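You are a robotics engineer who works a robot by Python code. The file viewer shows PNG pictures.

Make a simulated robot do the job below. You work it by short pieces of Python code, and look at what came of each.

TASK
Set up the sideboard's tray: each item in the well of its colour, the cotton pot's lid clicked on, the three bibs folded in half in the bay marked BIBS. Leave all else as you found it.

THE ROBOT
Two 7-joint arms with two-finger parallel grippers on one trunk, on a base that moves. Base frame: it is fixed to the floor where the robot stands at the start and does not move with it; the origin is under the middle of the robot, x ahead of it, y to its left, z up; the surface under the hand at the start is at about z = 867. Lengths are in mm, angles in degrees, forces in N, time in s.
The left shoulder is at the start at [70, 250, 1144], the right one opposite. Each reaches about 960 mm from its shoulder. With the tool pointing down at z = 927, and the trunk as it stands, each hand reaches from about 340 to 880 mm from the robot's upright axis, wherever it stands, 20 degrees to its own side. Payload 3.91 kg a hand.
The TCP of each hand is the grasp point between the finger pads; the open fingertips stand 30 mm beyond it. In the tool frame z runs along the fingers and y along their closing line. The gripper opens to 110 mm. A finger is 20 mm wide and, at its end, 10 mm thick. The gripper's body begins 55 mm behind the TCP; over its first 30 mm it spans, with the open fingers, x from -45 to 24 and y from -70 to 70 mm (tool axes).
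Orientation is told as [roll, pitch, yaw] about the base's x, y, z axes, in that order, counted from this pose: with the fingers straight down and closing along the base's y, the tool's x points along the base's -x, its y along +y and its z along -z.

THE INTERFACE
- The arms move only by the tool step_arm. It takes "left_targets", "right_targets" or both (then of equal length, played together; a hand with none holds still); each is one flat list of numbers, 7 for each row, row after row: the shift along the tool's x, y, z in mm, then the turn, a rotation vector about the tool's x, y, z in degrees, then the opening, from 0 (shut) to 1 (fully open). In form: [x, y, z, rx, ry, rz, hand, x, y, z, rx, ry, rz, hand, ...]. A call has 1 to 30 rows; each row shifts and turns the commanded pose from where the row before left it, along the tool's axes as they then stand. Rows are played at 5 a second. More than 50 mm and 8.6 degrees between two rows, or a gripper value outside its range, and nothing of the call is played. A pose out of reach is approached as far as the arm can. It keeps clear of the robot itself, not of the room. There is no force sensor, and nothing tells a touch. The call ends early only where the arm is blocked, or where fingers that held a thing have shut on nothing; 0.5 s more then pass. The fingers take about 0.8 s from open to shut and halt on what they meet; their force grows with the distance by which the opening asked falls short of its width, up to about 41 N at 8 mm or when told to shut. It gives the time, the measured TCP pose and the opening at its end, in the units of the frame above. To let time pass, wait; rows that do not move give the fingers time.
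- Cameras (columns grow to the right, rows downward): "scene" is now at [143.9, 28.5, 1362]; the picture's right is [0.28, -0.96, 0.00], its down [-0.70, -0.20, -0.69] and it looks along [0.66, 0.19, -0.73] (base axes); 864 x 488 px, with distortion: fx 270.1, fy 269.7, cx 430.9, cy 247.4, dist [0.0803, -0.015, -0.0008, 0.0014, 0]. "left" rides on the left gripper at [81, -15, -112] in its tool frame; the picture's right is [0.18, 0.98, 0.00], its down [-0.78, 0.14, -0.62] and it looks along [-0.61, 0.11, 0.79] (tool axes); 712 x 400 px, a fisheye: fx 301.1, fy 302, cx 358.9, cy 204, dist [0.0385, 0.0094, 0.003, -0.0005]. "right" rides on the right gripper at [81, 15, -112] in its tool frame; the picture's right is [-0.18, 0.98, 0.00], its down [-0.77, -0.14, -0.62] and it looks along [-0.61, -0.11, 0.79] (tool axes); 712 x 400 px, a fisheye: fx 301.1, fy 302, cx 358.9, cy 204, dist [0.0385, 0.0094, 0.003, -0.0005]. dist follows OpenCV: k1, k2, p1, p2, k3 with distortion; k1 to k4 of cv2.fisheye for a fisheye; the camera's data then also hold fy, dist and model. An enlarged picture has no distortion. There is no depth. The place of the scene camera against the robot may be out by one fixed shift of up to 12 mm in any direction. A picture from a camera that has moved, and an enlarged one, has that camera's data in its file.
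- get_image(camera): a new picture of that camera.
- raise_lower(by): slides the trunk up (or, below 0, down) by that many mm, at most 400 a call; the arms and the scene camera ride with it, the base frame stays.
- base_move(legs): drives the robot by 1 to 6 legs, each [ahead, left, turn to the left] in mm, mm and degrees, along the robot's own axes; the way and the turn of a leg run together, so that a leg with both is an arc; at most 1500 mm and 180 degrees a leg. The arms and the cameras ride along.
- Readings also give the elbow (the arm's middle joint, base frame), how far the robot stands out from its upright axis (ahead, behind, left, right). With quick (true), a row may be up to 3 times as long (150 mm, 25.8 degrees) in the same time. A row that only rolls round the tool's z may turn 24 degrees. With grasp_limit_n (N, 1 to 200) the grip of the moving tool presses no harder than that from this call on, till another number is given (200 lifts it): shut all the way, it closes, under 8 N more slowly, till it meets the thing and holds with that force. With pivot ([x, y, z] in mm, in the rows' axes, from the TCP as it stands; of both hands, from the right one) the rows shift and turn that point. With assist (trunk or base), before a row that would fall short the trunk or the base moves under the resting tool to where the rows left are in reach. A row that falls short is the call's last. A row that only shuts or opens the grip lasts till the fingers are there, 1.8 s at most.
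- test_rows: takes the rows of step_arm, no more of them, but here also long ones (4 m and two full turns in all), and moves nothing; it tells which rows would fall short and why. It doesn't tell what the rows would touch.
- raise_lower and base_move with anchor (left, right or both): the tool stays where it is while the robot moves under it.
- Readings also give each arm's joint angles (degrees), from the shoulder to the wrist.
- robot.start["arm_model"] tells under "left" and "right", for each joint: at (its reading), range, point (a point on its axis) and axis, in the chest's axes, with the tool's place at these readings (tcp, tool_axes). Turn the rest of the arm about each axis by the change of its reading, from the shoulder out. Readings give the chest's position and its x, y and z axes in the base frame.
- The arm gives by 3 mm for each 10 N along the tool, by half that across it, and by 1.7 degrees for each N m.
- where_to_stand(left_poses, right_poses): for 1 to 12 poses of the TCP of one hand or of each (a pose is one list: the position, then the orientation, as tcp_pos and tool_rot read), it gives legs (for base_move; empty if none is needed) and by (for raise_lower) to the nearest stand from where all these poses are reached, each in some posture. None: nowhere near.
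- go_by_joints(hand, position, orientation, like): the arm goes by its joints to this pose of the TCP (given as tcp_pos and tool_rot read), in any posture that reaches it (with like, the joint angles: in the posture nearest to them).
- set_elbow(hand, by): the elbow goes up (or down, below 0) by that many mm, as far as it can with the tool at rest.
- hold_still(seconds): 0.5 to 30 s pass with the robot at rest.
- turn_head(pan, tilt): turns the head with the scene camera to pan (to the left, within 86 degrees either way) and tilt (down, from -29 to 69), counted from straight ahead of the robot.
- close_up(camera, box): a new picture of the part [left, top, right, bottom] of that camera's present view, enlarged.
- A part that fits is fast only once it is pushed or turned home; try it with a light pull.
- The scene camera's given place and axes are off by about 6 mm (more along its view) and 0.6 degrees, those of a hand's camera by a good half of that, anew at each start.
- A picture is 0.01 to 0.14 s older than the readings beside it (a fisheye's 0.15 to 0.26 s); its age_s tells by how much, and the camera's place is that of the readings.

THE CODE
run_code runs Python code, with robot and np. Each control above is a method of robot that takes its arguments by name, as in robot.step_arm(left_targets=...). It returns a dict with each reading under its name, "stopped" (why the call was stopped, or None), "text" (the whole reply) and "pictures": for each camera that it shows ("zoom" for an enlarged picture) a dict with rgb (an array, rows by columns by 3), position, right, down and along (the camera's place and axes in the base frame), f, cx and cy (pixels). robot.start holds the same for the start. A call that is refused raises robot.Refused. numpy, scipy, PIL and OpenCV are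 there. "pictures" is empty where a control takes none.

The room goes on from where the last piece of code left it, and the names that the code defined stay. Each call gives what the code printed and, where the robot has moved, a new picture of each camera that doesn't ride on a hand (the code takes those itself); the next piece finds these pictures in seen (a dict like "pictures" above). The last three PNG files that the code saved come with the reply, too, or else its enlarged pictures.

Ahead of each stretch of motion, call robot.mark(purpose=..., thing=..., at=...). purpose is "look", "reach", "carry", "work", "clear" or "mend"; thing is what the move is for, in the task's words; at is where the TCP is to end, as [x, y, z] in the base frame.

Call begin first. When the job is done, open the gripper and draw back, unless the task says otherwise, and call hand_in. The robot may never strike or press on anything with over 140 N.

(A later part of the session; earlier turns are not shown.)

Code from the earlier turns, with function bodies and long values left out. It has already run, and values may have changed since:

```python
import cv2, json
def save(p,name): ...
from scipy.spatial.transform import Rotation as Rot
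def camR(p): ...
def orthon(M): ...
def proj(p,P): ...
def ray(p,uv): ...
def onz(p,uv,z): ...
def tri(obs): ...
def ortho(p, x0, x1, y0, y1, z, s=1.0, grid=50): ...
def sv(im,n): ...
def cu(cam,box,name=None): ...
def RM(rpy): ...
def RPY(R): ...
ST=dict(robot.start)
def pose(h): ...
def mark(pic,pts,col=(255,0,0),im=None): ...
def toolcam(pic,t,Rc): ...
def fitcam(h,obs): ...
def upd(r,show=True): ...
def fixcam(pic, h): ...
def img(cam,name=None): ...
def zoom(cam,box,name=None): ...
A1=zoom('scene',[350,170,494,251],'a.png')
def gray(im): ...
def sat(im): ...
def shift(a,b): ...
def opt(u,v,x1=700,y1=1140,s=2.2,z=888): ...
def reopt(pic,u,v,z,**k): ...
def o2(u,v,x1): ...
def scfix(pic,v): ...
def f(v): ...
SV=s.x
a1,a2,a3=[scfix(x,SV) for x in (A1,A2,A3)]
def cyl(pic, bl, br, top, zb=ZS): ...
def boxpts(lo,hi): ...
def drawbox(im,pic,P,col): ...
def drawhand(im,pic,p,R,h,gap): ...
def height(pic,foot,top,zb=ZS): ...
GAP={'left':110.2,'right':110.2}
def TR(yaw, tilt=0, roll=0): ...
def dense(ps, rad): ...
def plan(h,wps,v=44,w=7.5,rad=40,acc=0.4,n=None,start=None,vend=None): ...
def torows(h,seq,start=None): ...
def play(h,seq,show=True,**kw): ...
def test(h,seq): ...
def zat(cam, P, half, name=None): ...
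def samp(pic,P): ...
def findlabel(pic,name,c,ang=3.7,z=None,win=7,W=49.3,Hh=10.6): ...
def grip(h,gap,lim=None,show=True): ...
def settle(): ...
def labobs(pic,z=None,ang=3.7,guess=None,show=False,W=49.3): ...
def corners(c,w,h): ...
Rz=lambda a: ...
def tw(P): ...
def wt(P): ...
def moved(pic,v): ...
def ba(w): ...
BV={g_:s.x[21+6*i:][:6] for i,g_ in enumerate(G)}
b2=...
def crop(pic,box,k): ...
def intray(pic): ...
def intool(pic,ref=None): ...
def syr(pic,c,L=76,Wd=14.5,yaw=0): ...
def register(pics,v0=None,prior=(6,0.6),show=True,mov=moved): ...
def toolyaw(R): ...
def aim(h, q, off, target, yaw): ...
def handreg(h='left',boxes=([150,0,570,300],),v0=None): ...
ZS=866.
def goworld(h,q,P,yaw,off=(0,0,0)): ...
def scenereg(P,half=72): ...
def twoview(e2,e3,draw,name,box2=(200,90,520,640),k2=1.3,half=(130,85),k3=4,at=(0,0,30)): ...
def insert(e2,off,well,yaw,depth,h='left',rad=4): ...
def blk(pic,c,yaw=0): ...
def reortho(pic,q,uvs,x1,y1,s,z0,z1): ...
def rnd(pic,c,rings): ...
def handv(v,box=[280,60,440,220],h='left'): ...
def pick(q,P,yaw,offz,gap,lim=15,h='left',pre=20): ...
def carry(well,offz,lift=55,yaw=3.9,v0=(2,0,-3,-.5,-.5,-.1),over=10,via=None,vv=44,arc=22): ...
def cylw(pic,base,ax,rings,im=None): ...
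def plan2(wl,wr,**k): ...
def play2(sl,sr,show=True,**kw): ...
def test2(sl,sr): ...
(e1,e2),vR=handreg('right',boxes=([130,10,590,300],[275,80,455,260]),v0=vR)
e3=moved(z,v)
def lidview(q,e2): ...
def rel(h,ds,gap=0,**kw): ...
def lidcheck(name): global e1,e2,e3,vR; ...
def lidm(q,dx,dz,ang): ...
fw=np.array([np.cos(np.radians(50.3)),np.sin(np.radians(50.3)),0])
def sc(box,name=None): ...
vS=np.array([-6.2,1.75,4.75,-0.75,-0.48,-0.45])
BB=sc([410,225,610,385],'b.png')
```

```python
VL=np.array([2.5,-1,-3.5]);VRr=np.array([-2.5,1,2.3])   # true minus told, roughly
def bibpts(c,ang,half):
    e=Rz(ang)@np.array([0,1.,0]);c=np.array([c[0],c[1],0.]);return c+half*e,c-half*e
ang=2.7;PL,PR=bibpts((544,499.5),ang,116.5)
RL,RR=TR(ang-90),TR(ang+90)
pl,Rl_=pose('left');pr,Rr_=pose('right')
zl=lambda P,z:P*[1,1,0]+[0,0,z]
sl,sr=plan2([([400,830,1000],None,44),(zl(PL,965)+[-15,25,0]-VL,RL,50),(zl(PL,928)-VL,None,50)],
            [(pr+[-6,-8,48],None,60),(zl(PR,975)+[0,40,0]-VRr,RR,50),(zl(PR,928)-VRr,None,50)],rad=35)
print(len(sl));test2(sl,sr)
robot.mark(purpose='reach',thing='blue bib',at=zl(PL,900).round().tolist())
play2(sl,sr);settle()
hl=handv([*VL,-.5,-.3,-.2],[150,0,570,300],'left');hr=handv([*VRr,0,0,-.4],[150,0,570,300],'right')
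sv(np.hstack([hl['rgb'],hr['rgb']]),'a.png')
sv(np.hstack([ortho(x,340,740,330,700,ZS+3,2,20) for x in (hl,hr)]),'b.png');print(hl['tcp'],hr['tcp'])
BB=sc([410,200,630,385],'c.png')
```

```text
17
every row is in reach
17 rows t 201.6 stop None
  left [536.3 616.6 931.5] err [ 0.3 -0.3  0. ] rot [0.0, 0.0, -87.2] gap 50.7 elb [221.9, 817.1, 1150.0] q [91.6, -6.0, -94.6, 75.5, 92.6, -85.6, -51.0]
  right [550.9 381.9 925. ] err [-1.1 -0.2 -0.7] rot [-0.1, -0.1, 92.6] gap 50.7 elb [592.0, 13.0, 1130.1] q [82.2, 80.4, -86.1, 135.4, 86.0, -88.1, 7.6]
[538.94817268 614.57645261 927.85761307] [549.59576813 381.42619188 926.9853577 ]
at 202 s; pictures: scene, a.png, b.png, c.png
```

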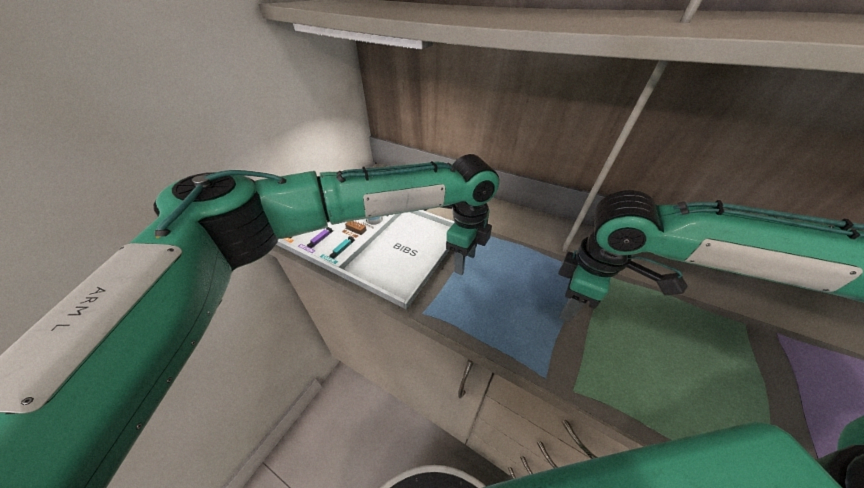

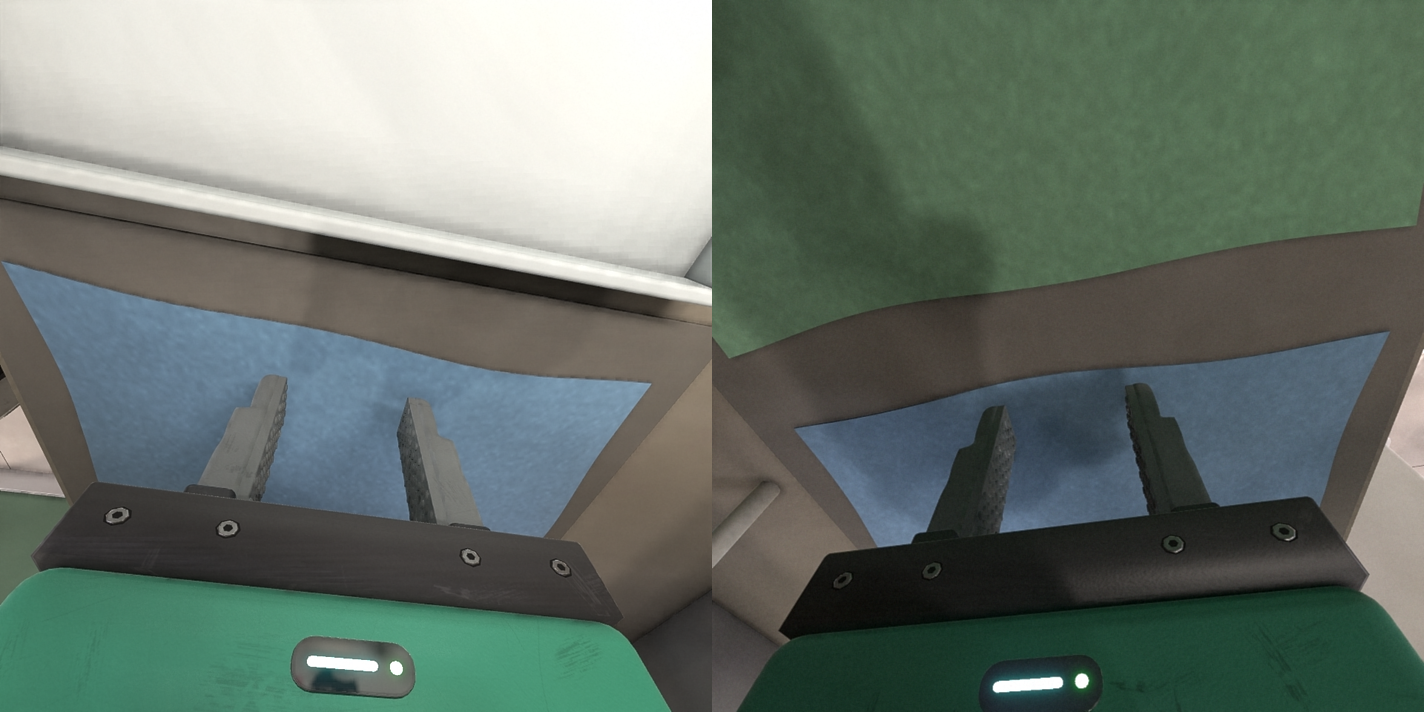

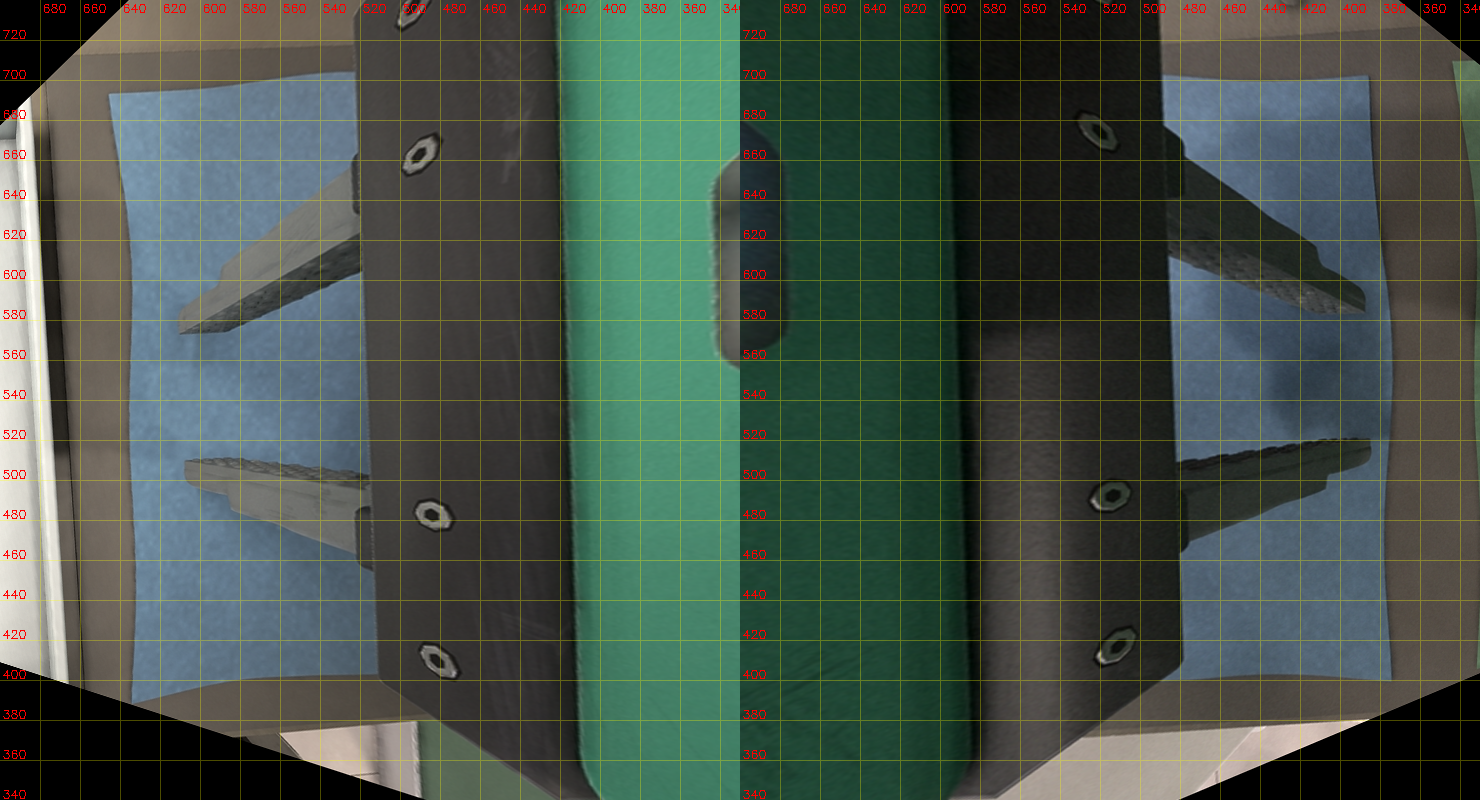

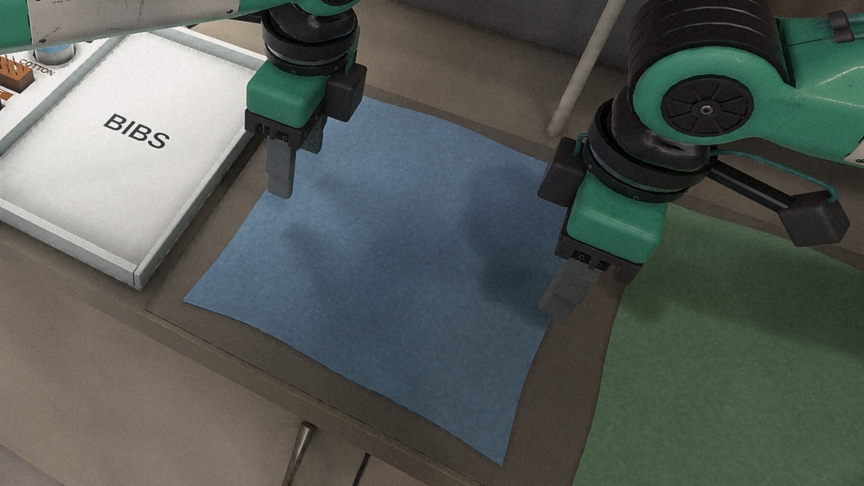

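```python
pl,Rl_=pose('left');pr,Rr_=pose('right')
dl=np.array([540.5,623.5,896.8])-hl['tcp'];dr=np.array([551.3,385.5,895.2])-hr['tcp'];print(dl,dr)
sl,sr=plan2([(pl+dl+[0,0,10],RL,48),(pl+dl,None)],[(pr+dr+[0,0,10],RR,48),(pr+dr,None)],v=16,rad=8)
play2(sl,sr);settle();print(ST['left_tcp_pos'],ST['right_tcp_pos'])
CMD={'left':sl[-1],'right':sr[-1]}
hl=handv([*VL,-.5,-.3,-.2],[260,70,460,270],'left');hr=handv([*VRr,0,0,-.4],[260,70,460,270],'right')
sv(np.hstack([hl['rgb'],hr['rgb']]),'a.png')
```

```text
[  1.55182732   8.92354739 -31.05761307] [  1.70423187   4.07380812 -31.7853577 ]
4 rows t 203.3 stop None
  left [537.4 625.9 904.1] err [-0.4  0.5  3.7] rot [0.0, 0.0, -87.2] gap 47.6 elb [221.0, 819.2, 1133.1] q [89.1, -5.7, -95.9, 74.3, 90.6, -84.1, -52.4]
  right [552.8 386.1 897.7] err [ 0.3 -0.3  4.5] rot [0.0, -0.1, 92.6] gap 47.6 elb [594.9, 18.9, 1123.9] q [78.8, 79.3, -87.9, 134.0, 82.2, -85.0, 7.6]
[537.4, 625.9, 904.1] [552.8, 386.1, 897.7]
at 204 s; pictures: scene, a.png
```

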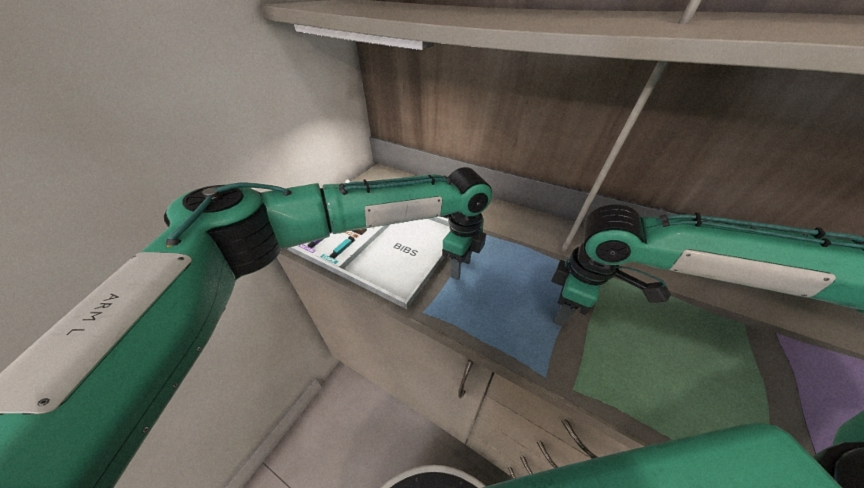

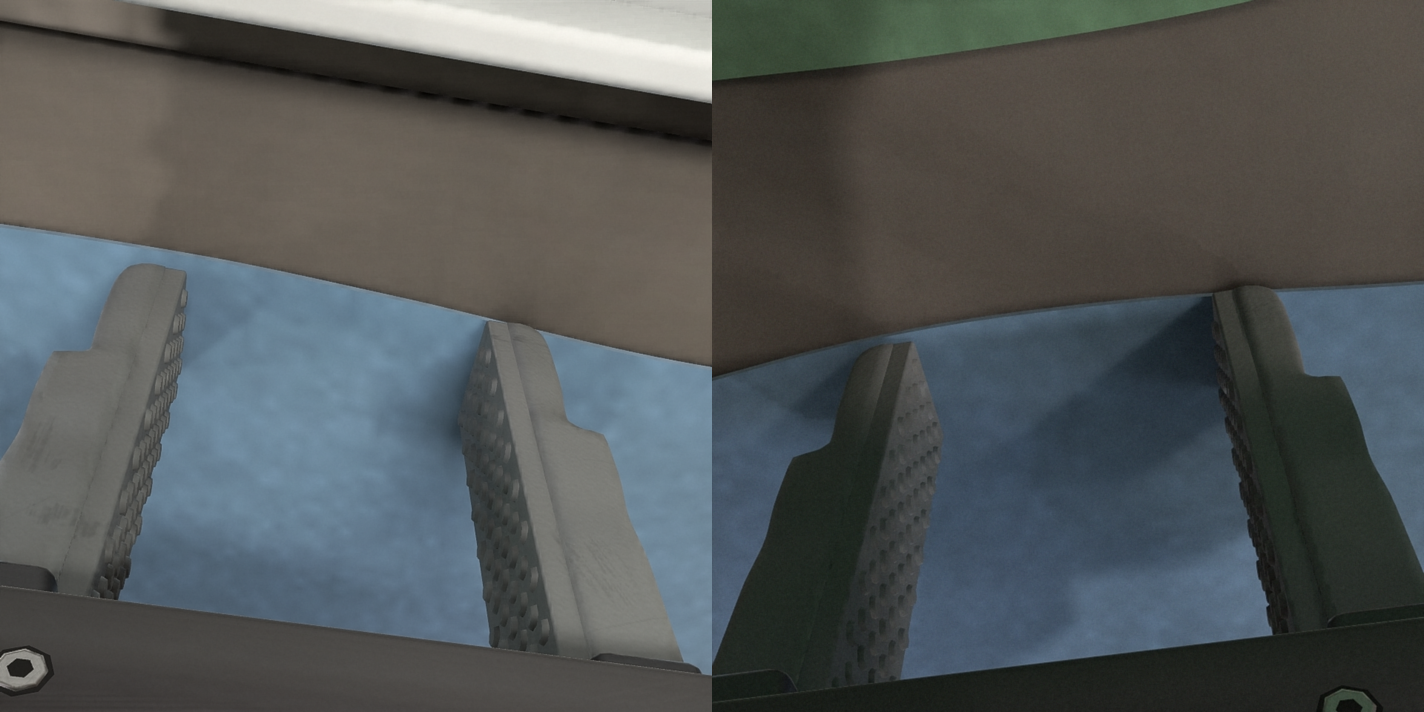

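```python
def rel2(dls,drs,gaps,**kw):
    T={}
    for h,ds in(('left',dls),('right',drs)):
        R=pose(h)[1];rows=[]
        for d,gp in zip(ds,gaps): rows+=list(R.T@np.array(d,float))+[0,0,0,gp/110.2]
        T[h+'_targets']=[float(x) for x in rows];GAP[h]=gaps[-1]
    r=robot.step_arm(**T,**kw);upd(r);return r
Z=(0,0,0)
rel2([(0,0,1.0),Z,Z,Z,Z],[(0,0,1.8),Z,Z,Z,Z],[36,24,12,0,0],grasp_limit_n=200);settle();print(ST['left_finger_gap'],ST['right_finger_gap'])
hl=handv([*VL,-.5,-.3,-.2],[260,70,460,270],'left');hr=handv([*VRr,0,0,-.4],[260,70,460,270],'right')
sv(np.hstack([hl['rgb'],hr['rgb']]),'a.png');BB=sc([410,200,630,385],'c.png')
```

```text
t 210.4 stopped: None
  left [537.4, 625.6, 904.1] [-0.1, 0.3, -87.2] gap 2.7 elb [221.0, 817.9, 1133.9] q [89.1, -5.8, -96.0, 74.3, 90.5, -84.2, -52.2]
  right [552.8, 386.8, 897.8] [0.1, 0.0, 92.6] gap 2.7 elb [596.0, 20.1, 1128.2] q [81.2, 79.2, -90.5, 133.9, 82.3, -84.5, 7.8]
2.7 2.7
at 211 s; pictures: scene, a.png, c.png
```

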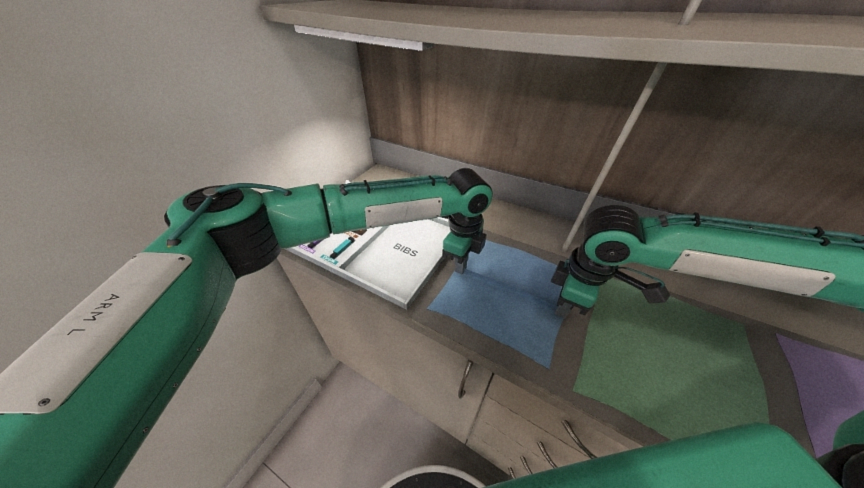

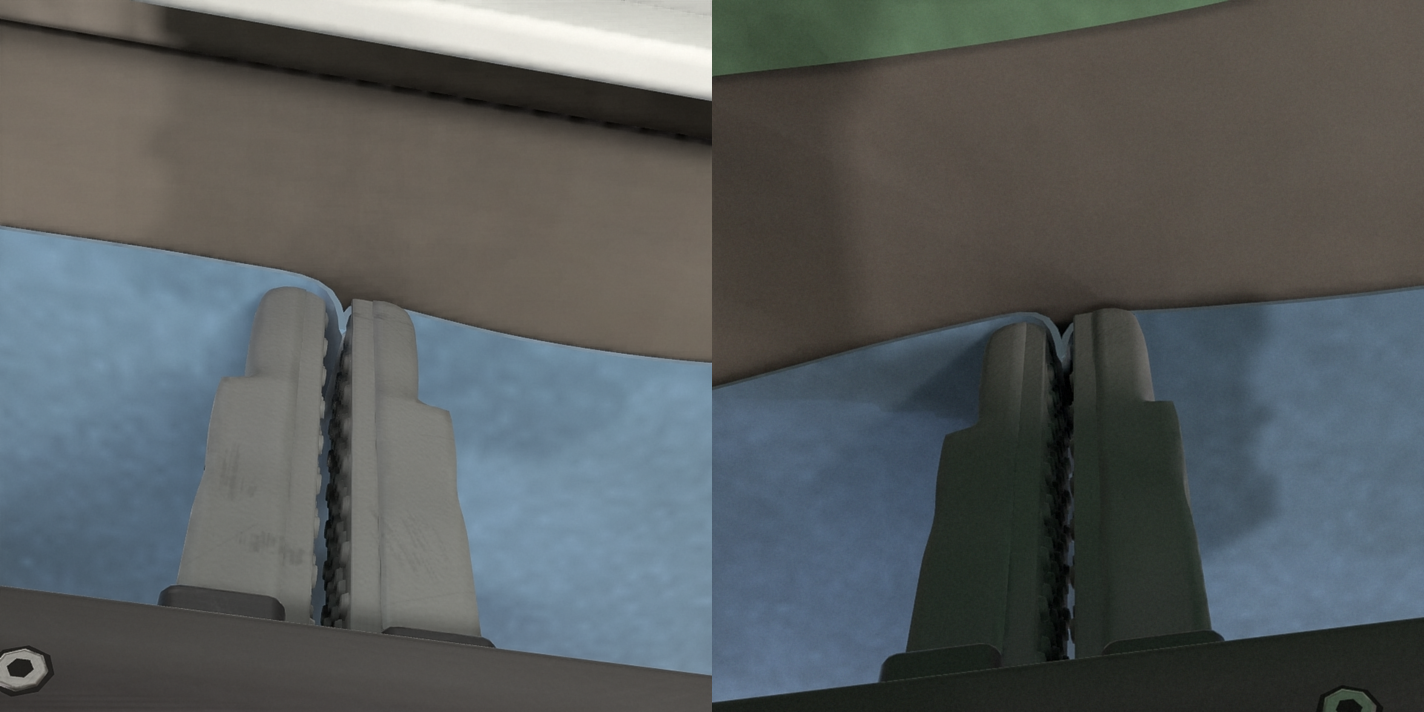

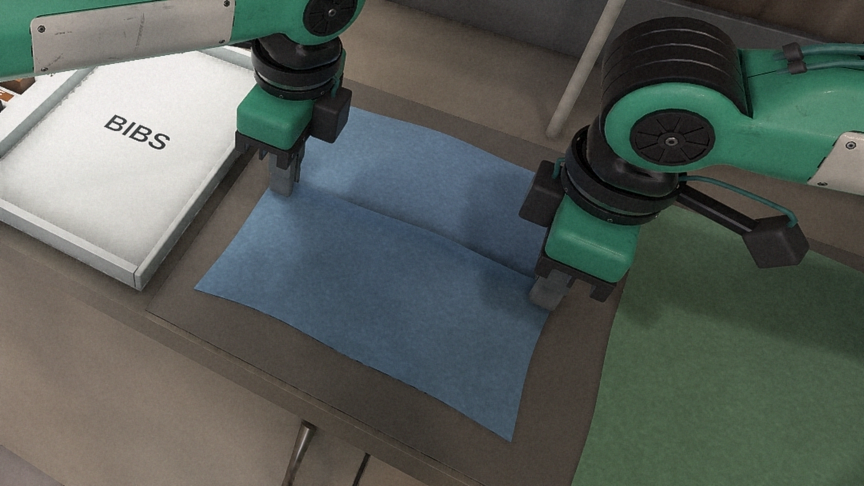

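```python
def pairpose(s):
    c=s[:3];a,tau,half,dz=s[3:7];M=Rz(a)@Rot.from_euler('y',-tau,degrees=True).as_matrix();out=[]
    for sg,yw in((1,-90),(-1,90)):
        R=M@TR(yw);tip=c+sg*half*(Rz(a)@[0,1,0])+[0,0,sg*dz];out.append((tip-30*R[:,2],R))
    return out
def pairnow():
    (pl,Rl),(pr,Rr)=pose('left'),pose('right');tl,tr=pl+30*Rl[:,2],pr+30*Rr[:,2];d=tl-tr
    a=np.degrees(np.arctan2(-d[0],d[1]));z=Rz(-a)@(Rl[:,2]+Rr[:,2])
    return np.r_[(tl+tr)/2,a,np.degrees(np.arctan2(z[0],-z[2])),np.hypot(*d[:2])/2,d[2]/2]
def planpair(wps,v=36,w=6,acc=0.3,rad=45,gap=0,vend=None):
    S_=np.array([pairnow()]+[np.array(x,float) for x in wps]);Wt=np.array([1,1,1,2,1,1,1.])
    P,U=dense(list(S_*Wt),rad);P=P/Wt;pp=[pairpose(s) for s in P]
    ds=np.array([max(max(np.linalg.norm(b[k][0]-a[k][0])/v,np.degrees(Rot.from_matrix(a[k][1].T@b[k][1]).magnitude())/w) for k in(0,1)) for a,b in zip(pp[:-1],pp[1:])])+1e-7
    S=np.r_[0,np.cumsum(ds)];m=1
    while True:
        k=np.arange(m);prof=np.minimum(1,np.minimum((k+1)*acc,(m-k)*(vend or acc)))
        if prof.sum()>=S[-1]:break
        m+=1
    out=[pairpose(np.array([np.interp(x,S,P[:,j]) for j in range(7)])) for x in np.cumsum(prof)/prof.sum()*S[-1]]
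    return [(o[0][0],o[0][1],gap) for o in out],[(o[1][0],o[1][1],gap) for o in out]
def clearance(seq,h):
    m=1e9;top=0
    for p,R,_ in seq:
        for off,r_ in(((88,15 if h=='right' else -15,-122),28),((0,0,-190),60),((0,45,-75),35),((0,-45,-75),35),((-30,0,-95),28)):
            P=p+R@np.array(off,float);m=min(m,np.hypot(P[0]-748,P[1]-431)-6-r_)
            if P[0]+r_>594+(756-P[1])*0.065-10: top=max(top,P[2]+min(r_,48))
    return round(m),round(top)
s0=pairnow();print(s0.round(1))
sl,sr=planpair([[*s0[:2],985,s0[3],12,s0[5]-0.5,s0[6]],[530,540,1035,35,26,118.5,2.5],[511,635,1035,93.7,30,118,1.6]])
print(len(sl),clearance(sl,'left'),clearance(sr,'right'));test2(sl,sr)
robot.mark(purpose='work',thing='blue bib',at=sl[-1][0].round().tolist())
play2(sl,sr);upd(robot.hold_still(seconds=1),False)
BB=sc([350,150,600,340],'c.png')
hl=handv([1.3,1.5,-1,-.4,-.4,-.1],[150,0,570,300],'left');hr=handv([*VRr,0,0,-.4],[150,0,570,300],'right')
sv(np.hstack([hl['rgb'],hr['rgb']]),'a.png')
```

```text
[ 5.450e+02  5.063e+02  8.710e+02  3.700e+00 -1.000e-01  1.197e+02
  3.200e+00]
21 (218, 1153) (31, 1277)
every row is in reach
21 rows t 215.6 stop None
  left [ 394.6  612.9 1059.8] err [ 0.4  0.5 -2.8] rot [29.8, -0.2, 3.4] gap 2.7 elb [179.1, 801.8, 1323.0] q [117.6, -3.2, -99.9, 103.9, 99.7, -99.3, 60.3]
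  right [ 628.4  626.6 1056.6] err [-1.3 -1.  -2.8] rot [-30.1, 0.2, -176.5] gap 2.7 elb [649.9, 167.9, 1149.1] q [90.6, 56.6, -78.3, 107.4, 92.0, -71.4, -87.0]
at 217 s; pictures: scene, c.png, a.png
```

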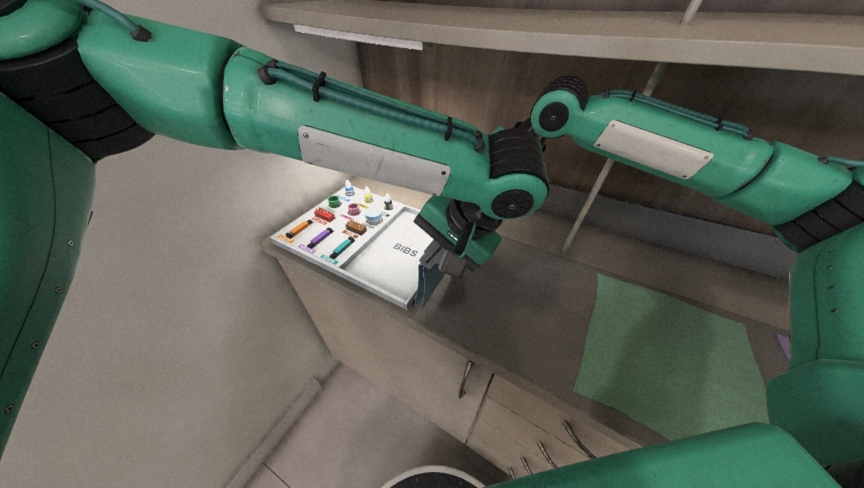

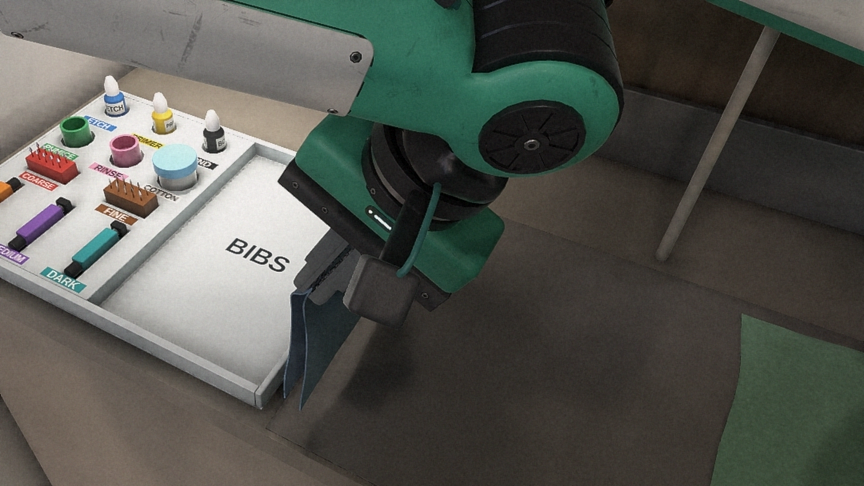

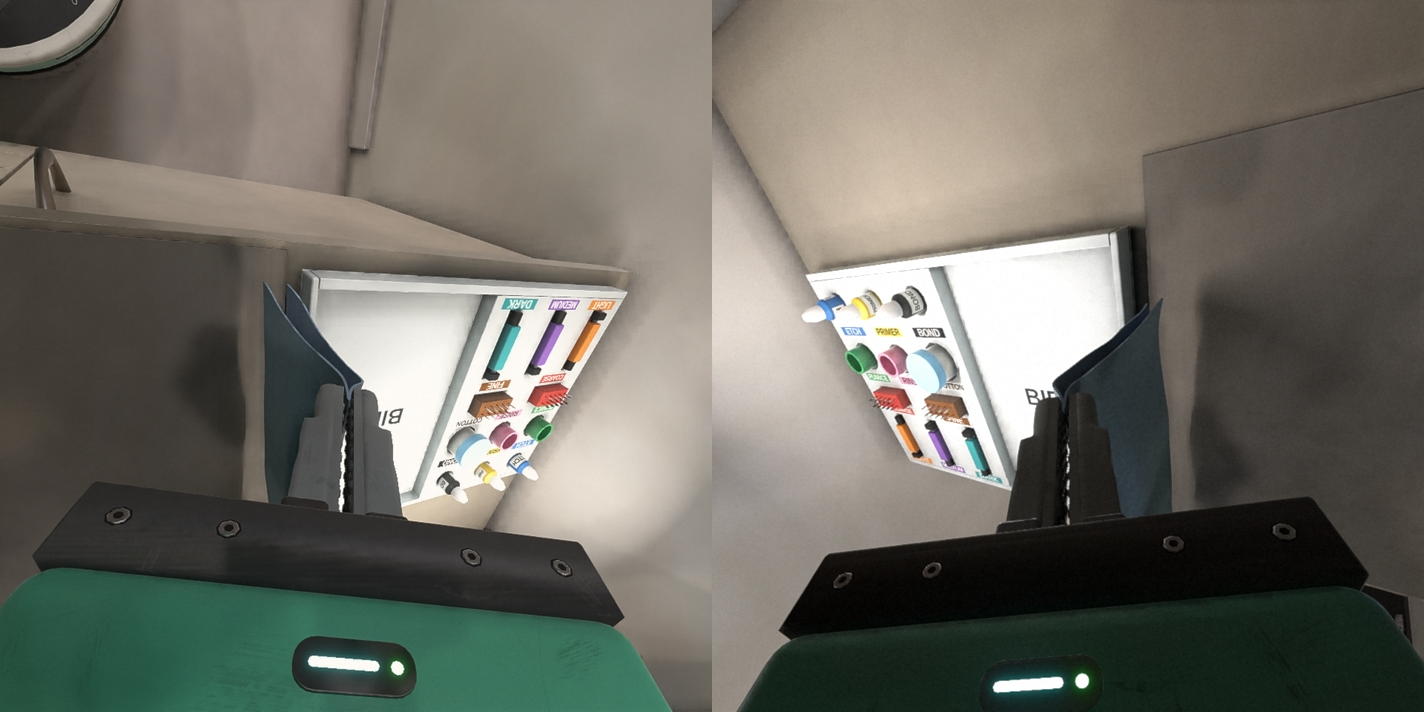

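```python
(hl,hl2),vl=handreg('left',boxes=([150,0,570,300],[440,90,640,290]),v0=[1.3,1.5,-1,-.4,-.4,-.1])
(hr,hr2),vr=handreg('right',boxes=([150,0,570,300],[110,90,310,290]),v0=[-2.5,1,2.3,0,0,-.4])
tipw=lambda q:q['tcp']+30*q['Rt'][:,2]
print('tips',wt(tipw(hl)).round(1),wt(tipw(hr)).round(1))
for a,b in(((265,283),(301,411)),((288,285),(286,398))):
    X,res=tri([(hl,a),(BB,b)]);print(wt(X).round(1),res)
print('far corners',wt(onz(hr,[(450,298),(436,303)],889)).round(1))
sv(np.hstack([ortho(intray(b2),-130,185,-320,-100,0,3,10),ortho(intray(moved(A1 and a1,BV['S'])),-130,185,-320,-100,0,3,10)]),'a.png')
print(intray(b2)['position'])
```

```text
reg [[], []] rms None [0. 0. 0. 0. 0. 0.]
reg [['bond'], ['etch', 'primer', 'bond', 'pumice']] rms 0.11 [-1.8  -3.45  3.74  0.32  0.12 -0.4 ]
tips [[ -99.3 -346.1  143.1]] [[ 134.7 -350.7  144.8]]
[[-114.4 -345.6   10.6]] [8.3, 8.3]
[[-120.2 -337.4   31. ]] [7.7, 7.7]
far corners [[ 139.2 -344.    -1. ]
 [ 136.1 -333.6   -1. ]]
[-66.93646724 -97.13625827 290.57308836]
at 217 s; pictures: a.png
```

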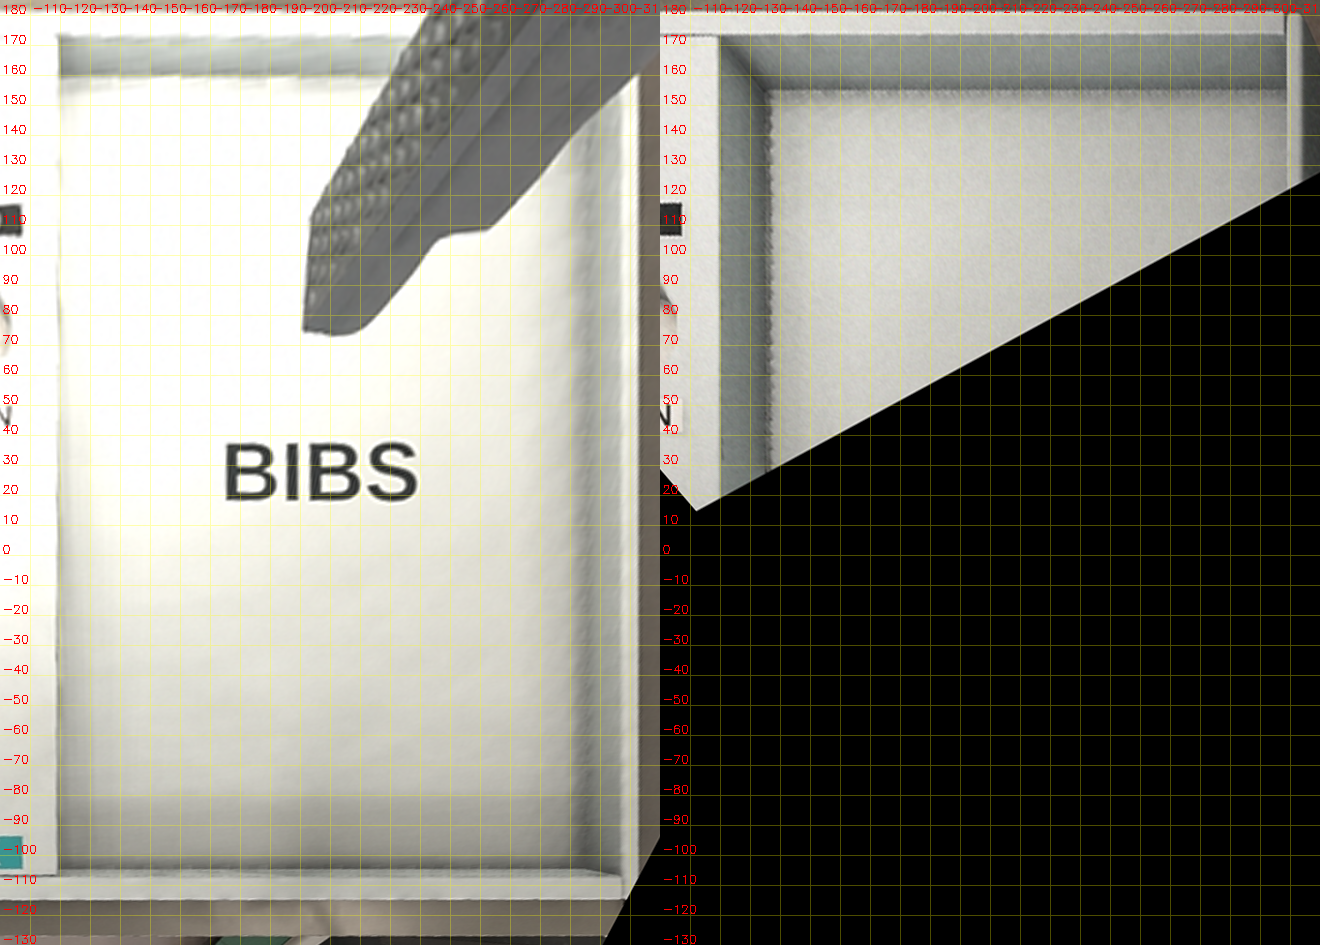

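```python
def robreg(h,boxes,v0):
    ps=[zoom(h,b) for b in boxes];best=(-1,None)
    for dx,dy in((0,0),(0,-7),(0,7),(7,0),(-7,0),(0,-14),(7,-7),(-7,-7)):
        v=np.array(v0,float)+[dx,dy,0,0,0,0];n=sum(len(labobs(moved(p_,v),W=50)) for p_ in ps[1:])
        if n>best[0]:best=(n,v)
        if n>=3:break
    v=register(ps,best[1]);return [moved(p_,v) for p_ in ps],v
(hl,hl2,hl3),vl=robreg('left',([150,0,570,300],[440,90,640,290],[470,90,600,200]),[1.3,-3,-1,-.4,-.4,-.1])
print('tips',wt(tipw(hl)).round(1),wt(tipw(hr)).round(1))
for a,b in(((265,283),(301,411)),((288,285),(286,398))):
    X,res=tri([(hl,a),(BB,b)]);print(wt(X).round(1),res)
sv(np.hstack([ortho(intray(x),-130,185,-380,110,0,1.6,20) for x in(hl,hr)]),'a.png')
```

```text
reg [[], [], []] rms None [ 0. -0.  0.  0.  0.  0.]
tips [[ -99.3 -346.1  143.1]] [[ 134.7 -350.7  144.8]]
[[-114.4 -345.6   10.6]] [8.3, 8.3]
[[-120.2 -337.4   31. ]] [7.7, 7.7]
at 217 s; pictures: a.png
```

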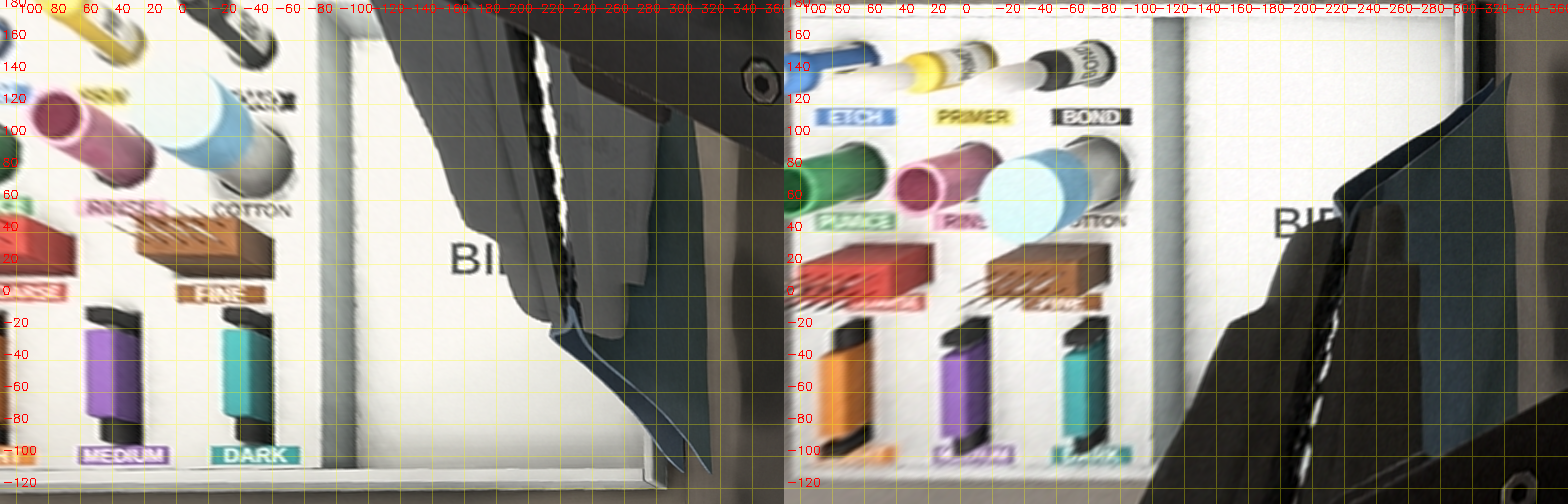

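```python
ps=[zoom('left',b) for b in([150,0,570,300],[440,90,640,290],[470,90,600,200])]
print(ps[0]['tcp'],RPY(ps[0]['Rt']),ST['left_tcp_pos'],ST['left_tool_rot'],ps[0]['age_s'])
vl=register(ps,[0,0,0,-2.5,0,0],prior=(8,3));hl=moved(ps[0],vl)
print('tips',wt(tipw(hl)).round(1),wt(tipw(hr)).round(1))
for a,b in(((265,283),(301,411)),((288,285),(286,398))):
    X,res=tri([(hl,a),(BB,b)]);print(wt(X).round(1),res)
im=BB['rgb'].copy()
for q,col in((ps[0],(255,255,0)),(hl,(0,255,255))):
    for sg in(-1,1): drawbox(im,BB,q['tcp']+boxpts((-10,sg*2,-55),(10,sg*11,30))@q['Rt'].T,col)
sv(cv2.resize(im[150:450,220:520],None,fx=3,fy=3,interpolation=cv2.INTER_CUBIC),'a.png');sv(ps[0]['rgb'],'b.png')
```

```text
[ 394.06130632  613.28778917 1059.12915131] [29.81565853 -0.17336564  3.31583762] [394.8, 613.4, 1059.8] [29.8, -0.2, 3.3] 0.227
reg [['medium'], ['coarse', 'fine', 'light', 'medium', 'dark'], ['etch', 'coarse', 'light', 'medium', 'dark']] rms 0.14 [ 0.05 -3.93  0.16 -2.12 -0.12 -0.72]
tips [[ -98.5 -355.6  140.3]] [[ 134.7 -350.7  144.8]]
[[-108.9 -348.5   -3.8]] [1.0, 1.0]
[[-112.5 -337.3   11.3]] [0.8, 0.8]
at 217 s; pictures: a.png, b.png
```

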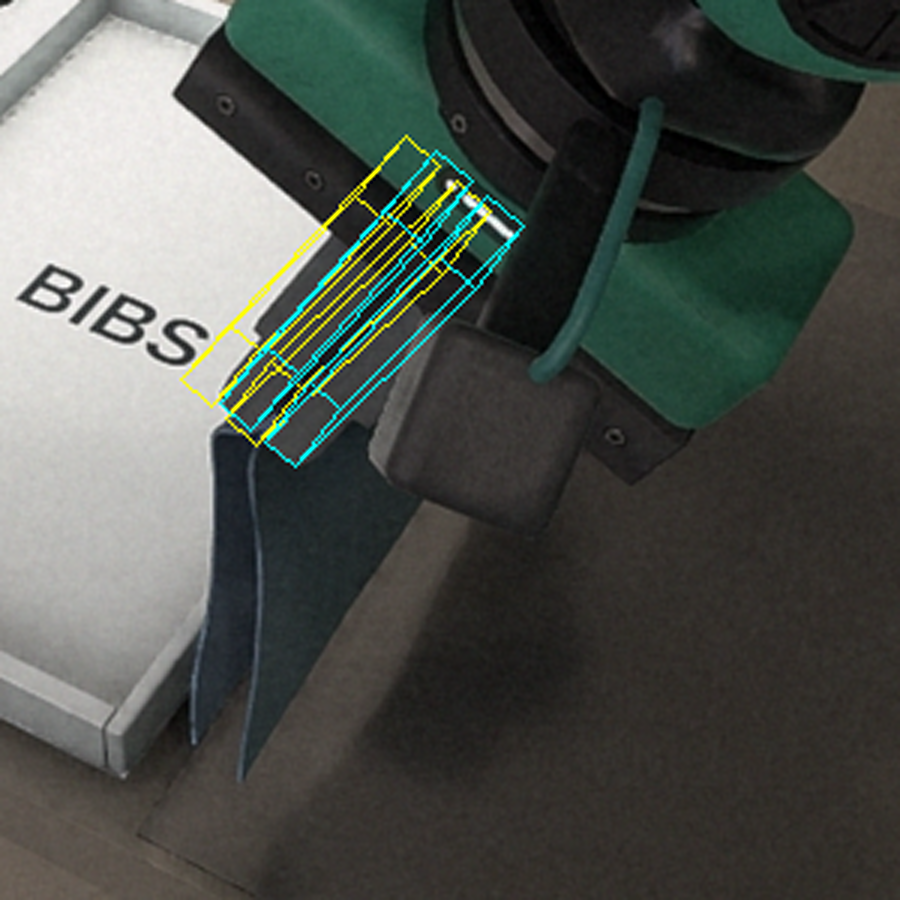

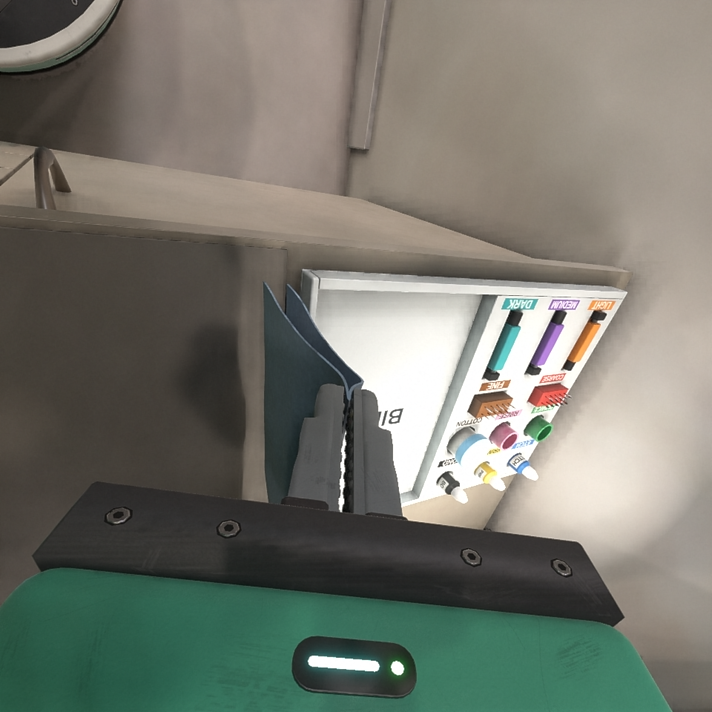

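```python
def pairfrom(tl,tr,tau):
    d=tl-tr;return np.r_[(tl+tr)/2,np.degrees(np.arctan2(-d[0],d[1])),tau,np.hypot(*d[:2])/2,d[2]/2]
def toldtips():
    (pl,Rl),(pr,Rr)=pose('left'),pose('right');return pl+30*Rl[:,2],pr+30*Rr[:,2]
def offs(hl,hr):
    tl,tr=toldtips();return tipw(hl)-tl,tipw(hr)-tr
def bay(y,z,tau,O,xl=-80,xr=153):
    return pairfrom(tw([xl,y,z])[0]-O[0],tw([xr,y,z])[0]-O[1],tau)
O=offs(hl,hr);print(O)
sl,sr=planpair([bay(-305,150,32,O),bay(-225,146,33,O),bay(-139,136,33,O)],v=24,acc=0.2,rad=30)
print(len(sl),clearance(sr,'right'));test2(sl,sr)
robot.mark(purpose='carry',thing='blue bib',at=sl[-1][0].round().tolist())
play2(sl,sr);upd(robot.hold_still(seconds=1),False)
def regboth(vl,vr):
    ps=[zoom('left',b) for b in([150,0,570,300],[340,60,560,280])];vl=register(ps,vl,prior=(8,2));hl=moved(ps[0],vl)
    ps=[zoom('right',b) for b in([150,0,570,300],[150,60,370,280])];vr=register(ps,vr,prior=(8,2));hr=moved(ps[0],vr)
    print('tips',wt(tipw(hl)).round(1),wt(tipw(hr)).round(1));return hl,hr,vl,vr
hl,hr,vl,vr=regboth(vl,vr)
BB=sc([310,170,500,310],'c.png');sv(np.hstack([hl['rgb'],hr['rgb']]),'a.png')
```

```text
(array([ 0.59172698, -9.4620247 , -3.42312784]), array([-0.5811087 , -3.62739192,  4.12928501]))
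14 (88, 1270)
every row is in reach
14 rows t 219.9 stop None
  left [ 397.5  829.8 1054.6] err [-1.7  0.5  0. ] rot [33.1, 0.2, 2.5] gap 2.7 elb [83.9, 898.0, 1306.2] q [115.3, 16.1, -109.4, 100.5, 85.5, -94.7, 37.1]
  right [ 632.2  838.3 1047. ] err [-0.7 -0.2 -0. ] rot [-33.1, 0.2, -177.9] gap 2.7 elb [629.9, 365.9, 1146.0] q [89.6, 27.8, -79.3, 75.9, 86.1, -66.8, -89.1]
reg [['medium', 'dark'], ['coarse', 'light', 'medium']] rms 0.09 [ 1.97 -1.13 -2.82 -1.82 -0.51 -0.83]
reg [[], ['etch', 'primer']] rms 0.02 [-0.72 -1.28  2.54  0.25  0.39 -0.42]
tips [[ -78.  -135.1  133.7]] [[ 153.5 -136.5  134.8]]
at 221 s; pictures: scene, c.png, a.png
```

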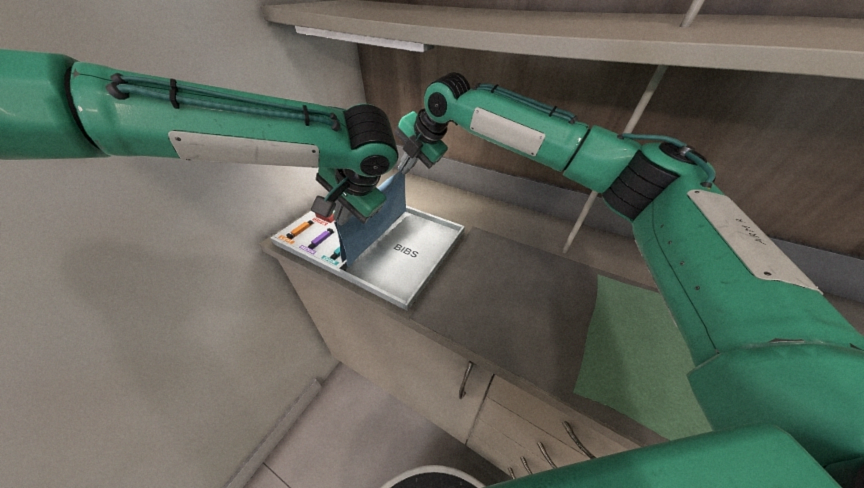

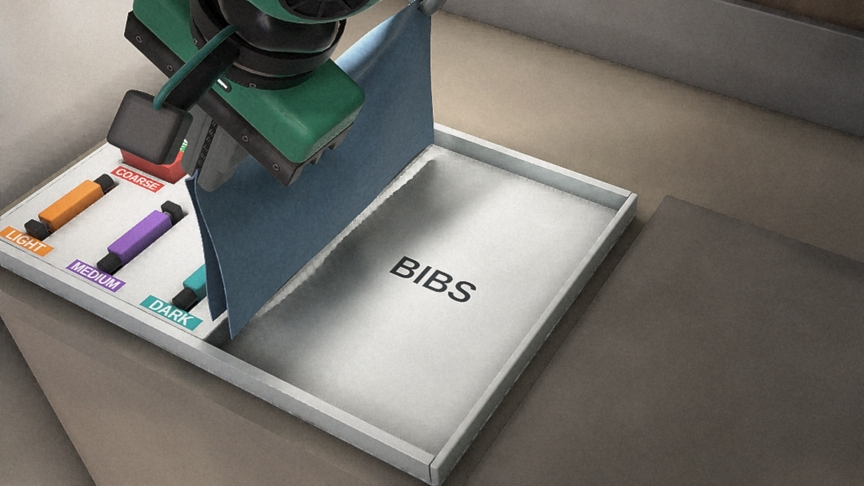

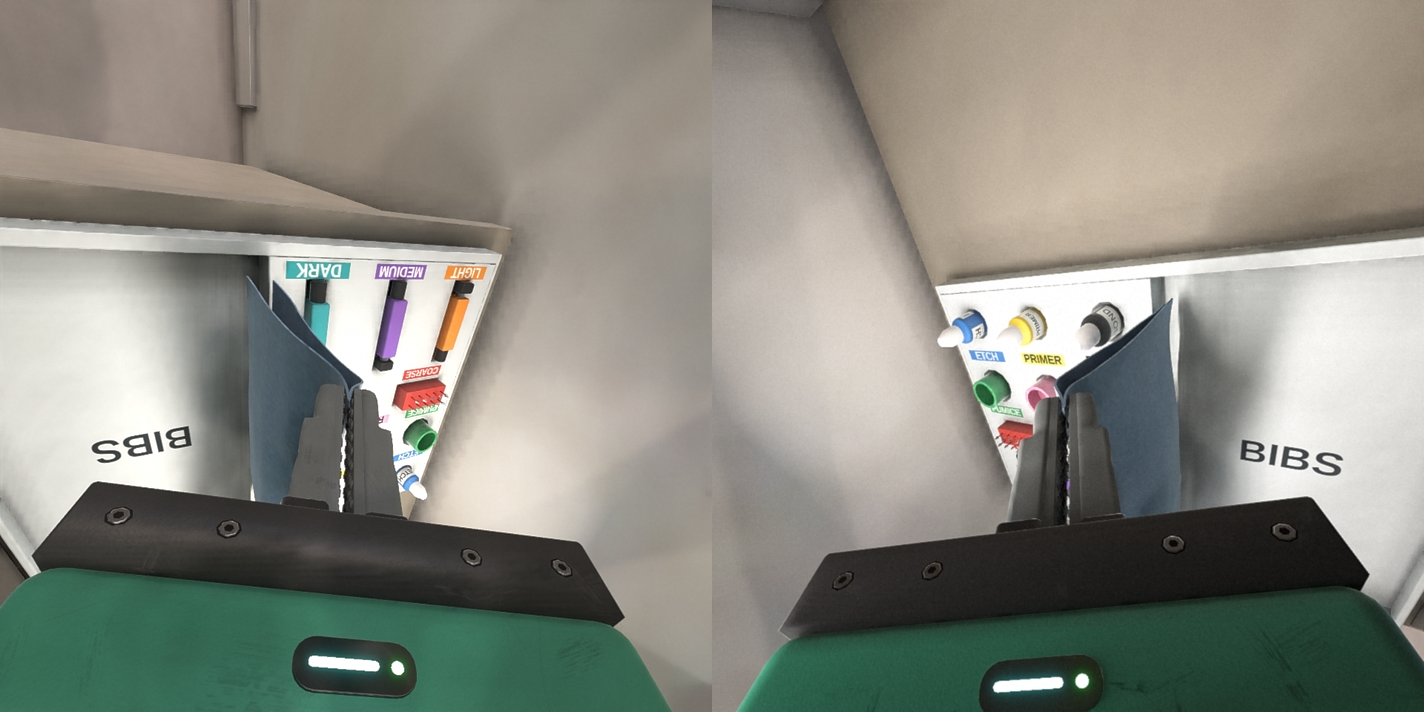

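```python
for q,a,b in((hl,(247,276),(232,339)),(hl,(273,281),(213,320)),(hr,(461,298),(434,143))):
    X,res=tri([(q,a),(BB,b)]);print(wt(X).round(1),res)
O=offs(hl,hr);print(O)
robot.mark(purpose='work',thing='blue bib',at=(tw([-80,-264,17])[0]).round().tolist())
sl,sr=planpair([bay(-144,124,32,O),bay(-162,107,31,O),bay(-215,54,30,O)],v=16,acc=0.3,rad=10)
print(len(sl));play2(sl,sr);settle()
hl,hr,vl,vr=regboth(vl,vr)
BB=sc([310,170,500,310],'c.png');sv(np.hstack([hl['rgb'],hr['rgb']]),'a.png')
sv(np.hstack([ortho(intray(x),-130,185,-320,-90,-17,2.2,20) for x in(hl,hr,BB)]),'b.png')
```

```text
[[ -93.1 -131.5   -6.2]] [0.0, 0.0]
[[ -93.9 -118.9    7.2]] [0.0, 0.0]
[[ 159.9 -133.    -3.3]] [0.2, 0.2]
(array([ 3.88920179, -6.2633029 , -5.74631867]), array([-0.01178173, -1.21498032,  3.30995469]))
10
10 rows t 223.6 stop None
  left [401.3 750.9 975.6] err [ 0.5 -0.7 -0.1] rot [30.0, -0.2, 2.2] gap 2.7 elb [133.8, 880.1, 1266.0] q [109.2, 9.1, -110.1, 104.1, 84.5, -92.0, 49.4]
  right [637.6 761.3 967.1] err [ 0.4 -0.2  0.4] rot [-29.6, -0.3, -177.4] gap 2.7 elb [647.9, 294.8, 1112.0] q [84.3, 38.3, -82.4, 88.1, 84.4, -64.2, -87.8]
reg [['medium', 'dark'], ['coarse', 'fine', 'light', 'medium', 'dark']] rms 0.09 [ 0.94 -3.28 -2.34 -1.96 -0.31 -0.71]
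reg [['bond'], ['bond']] rms 0.13 [-1.33 -4.26  1.86  0.58  0.33 -0.66]
tips [[ -81.7 -218.    54.5]] [[ 152.9 -217.5   54. ]]
at 224 s; pictures: scene, c.png, a.png, b.png
```

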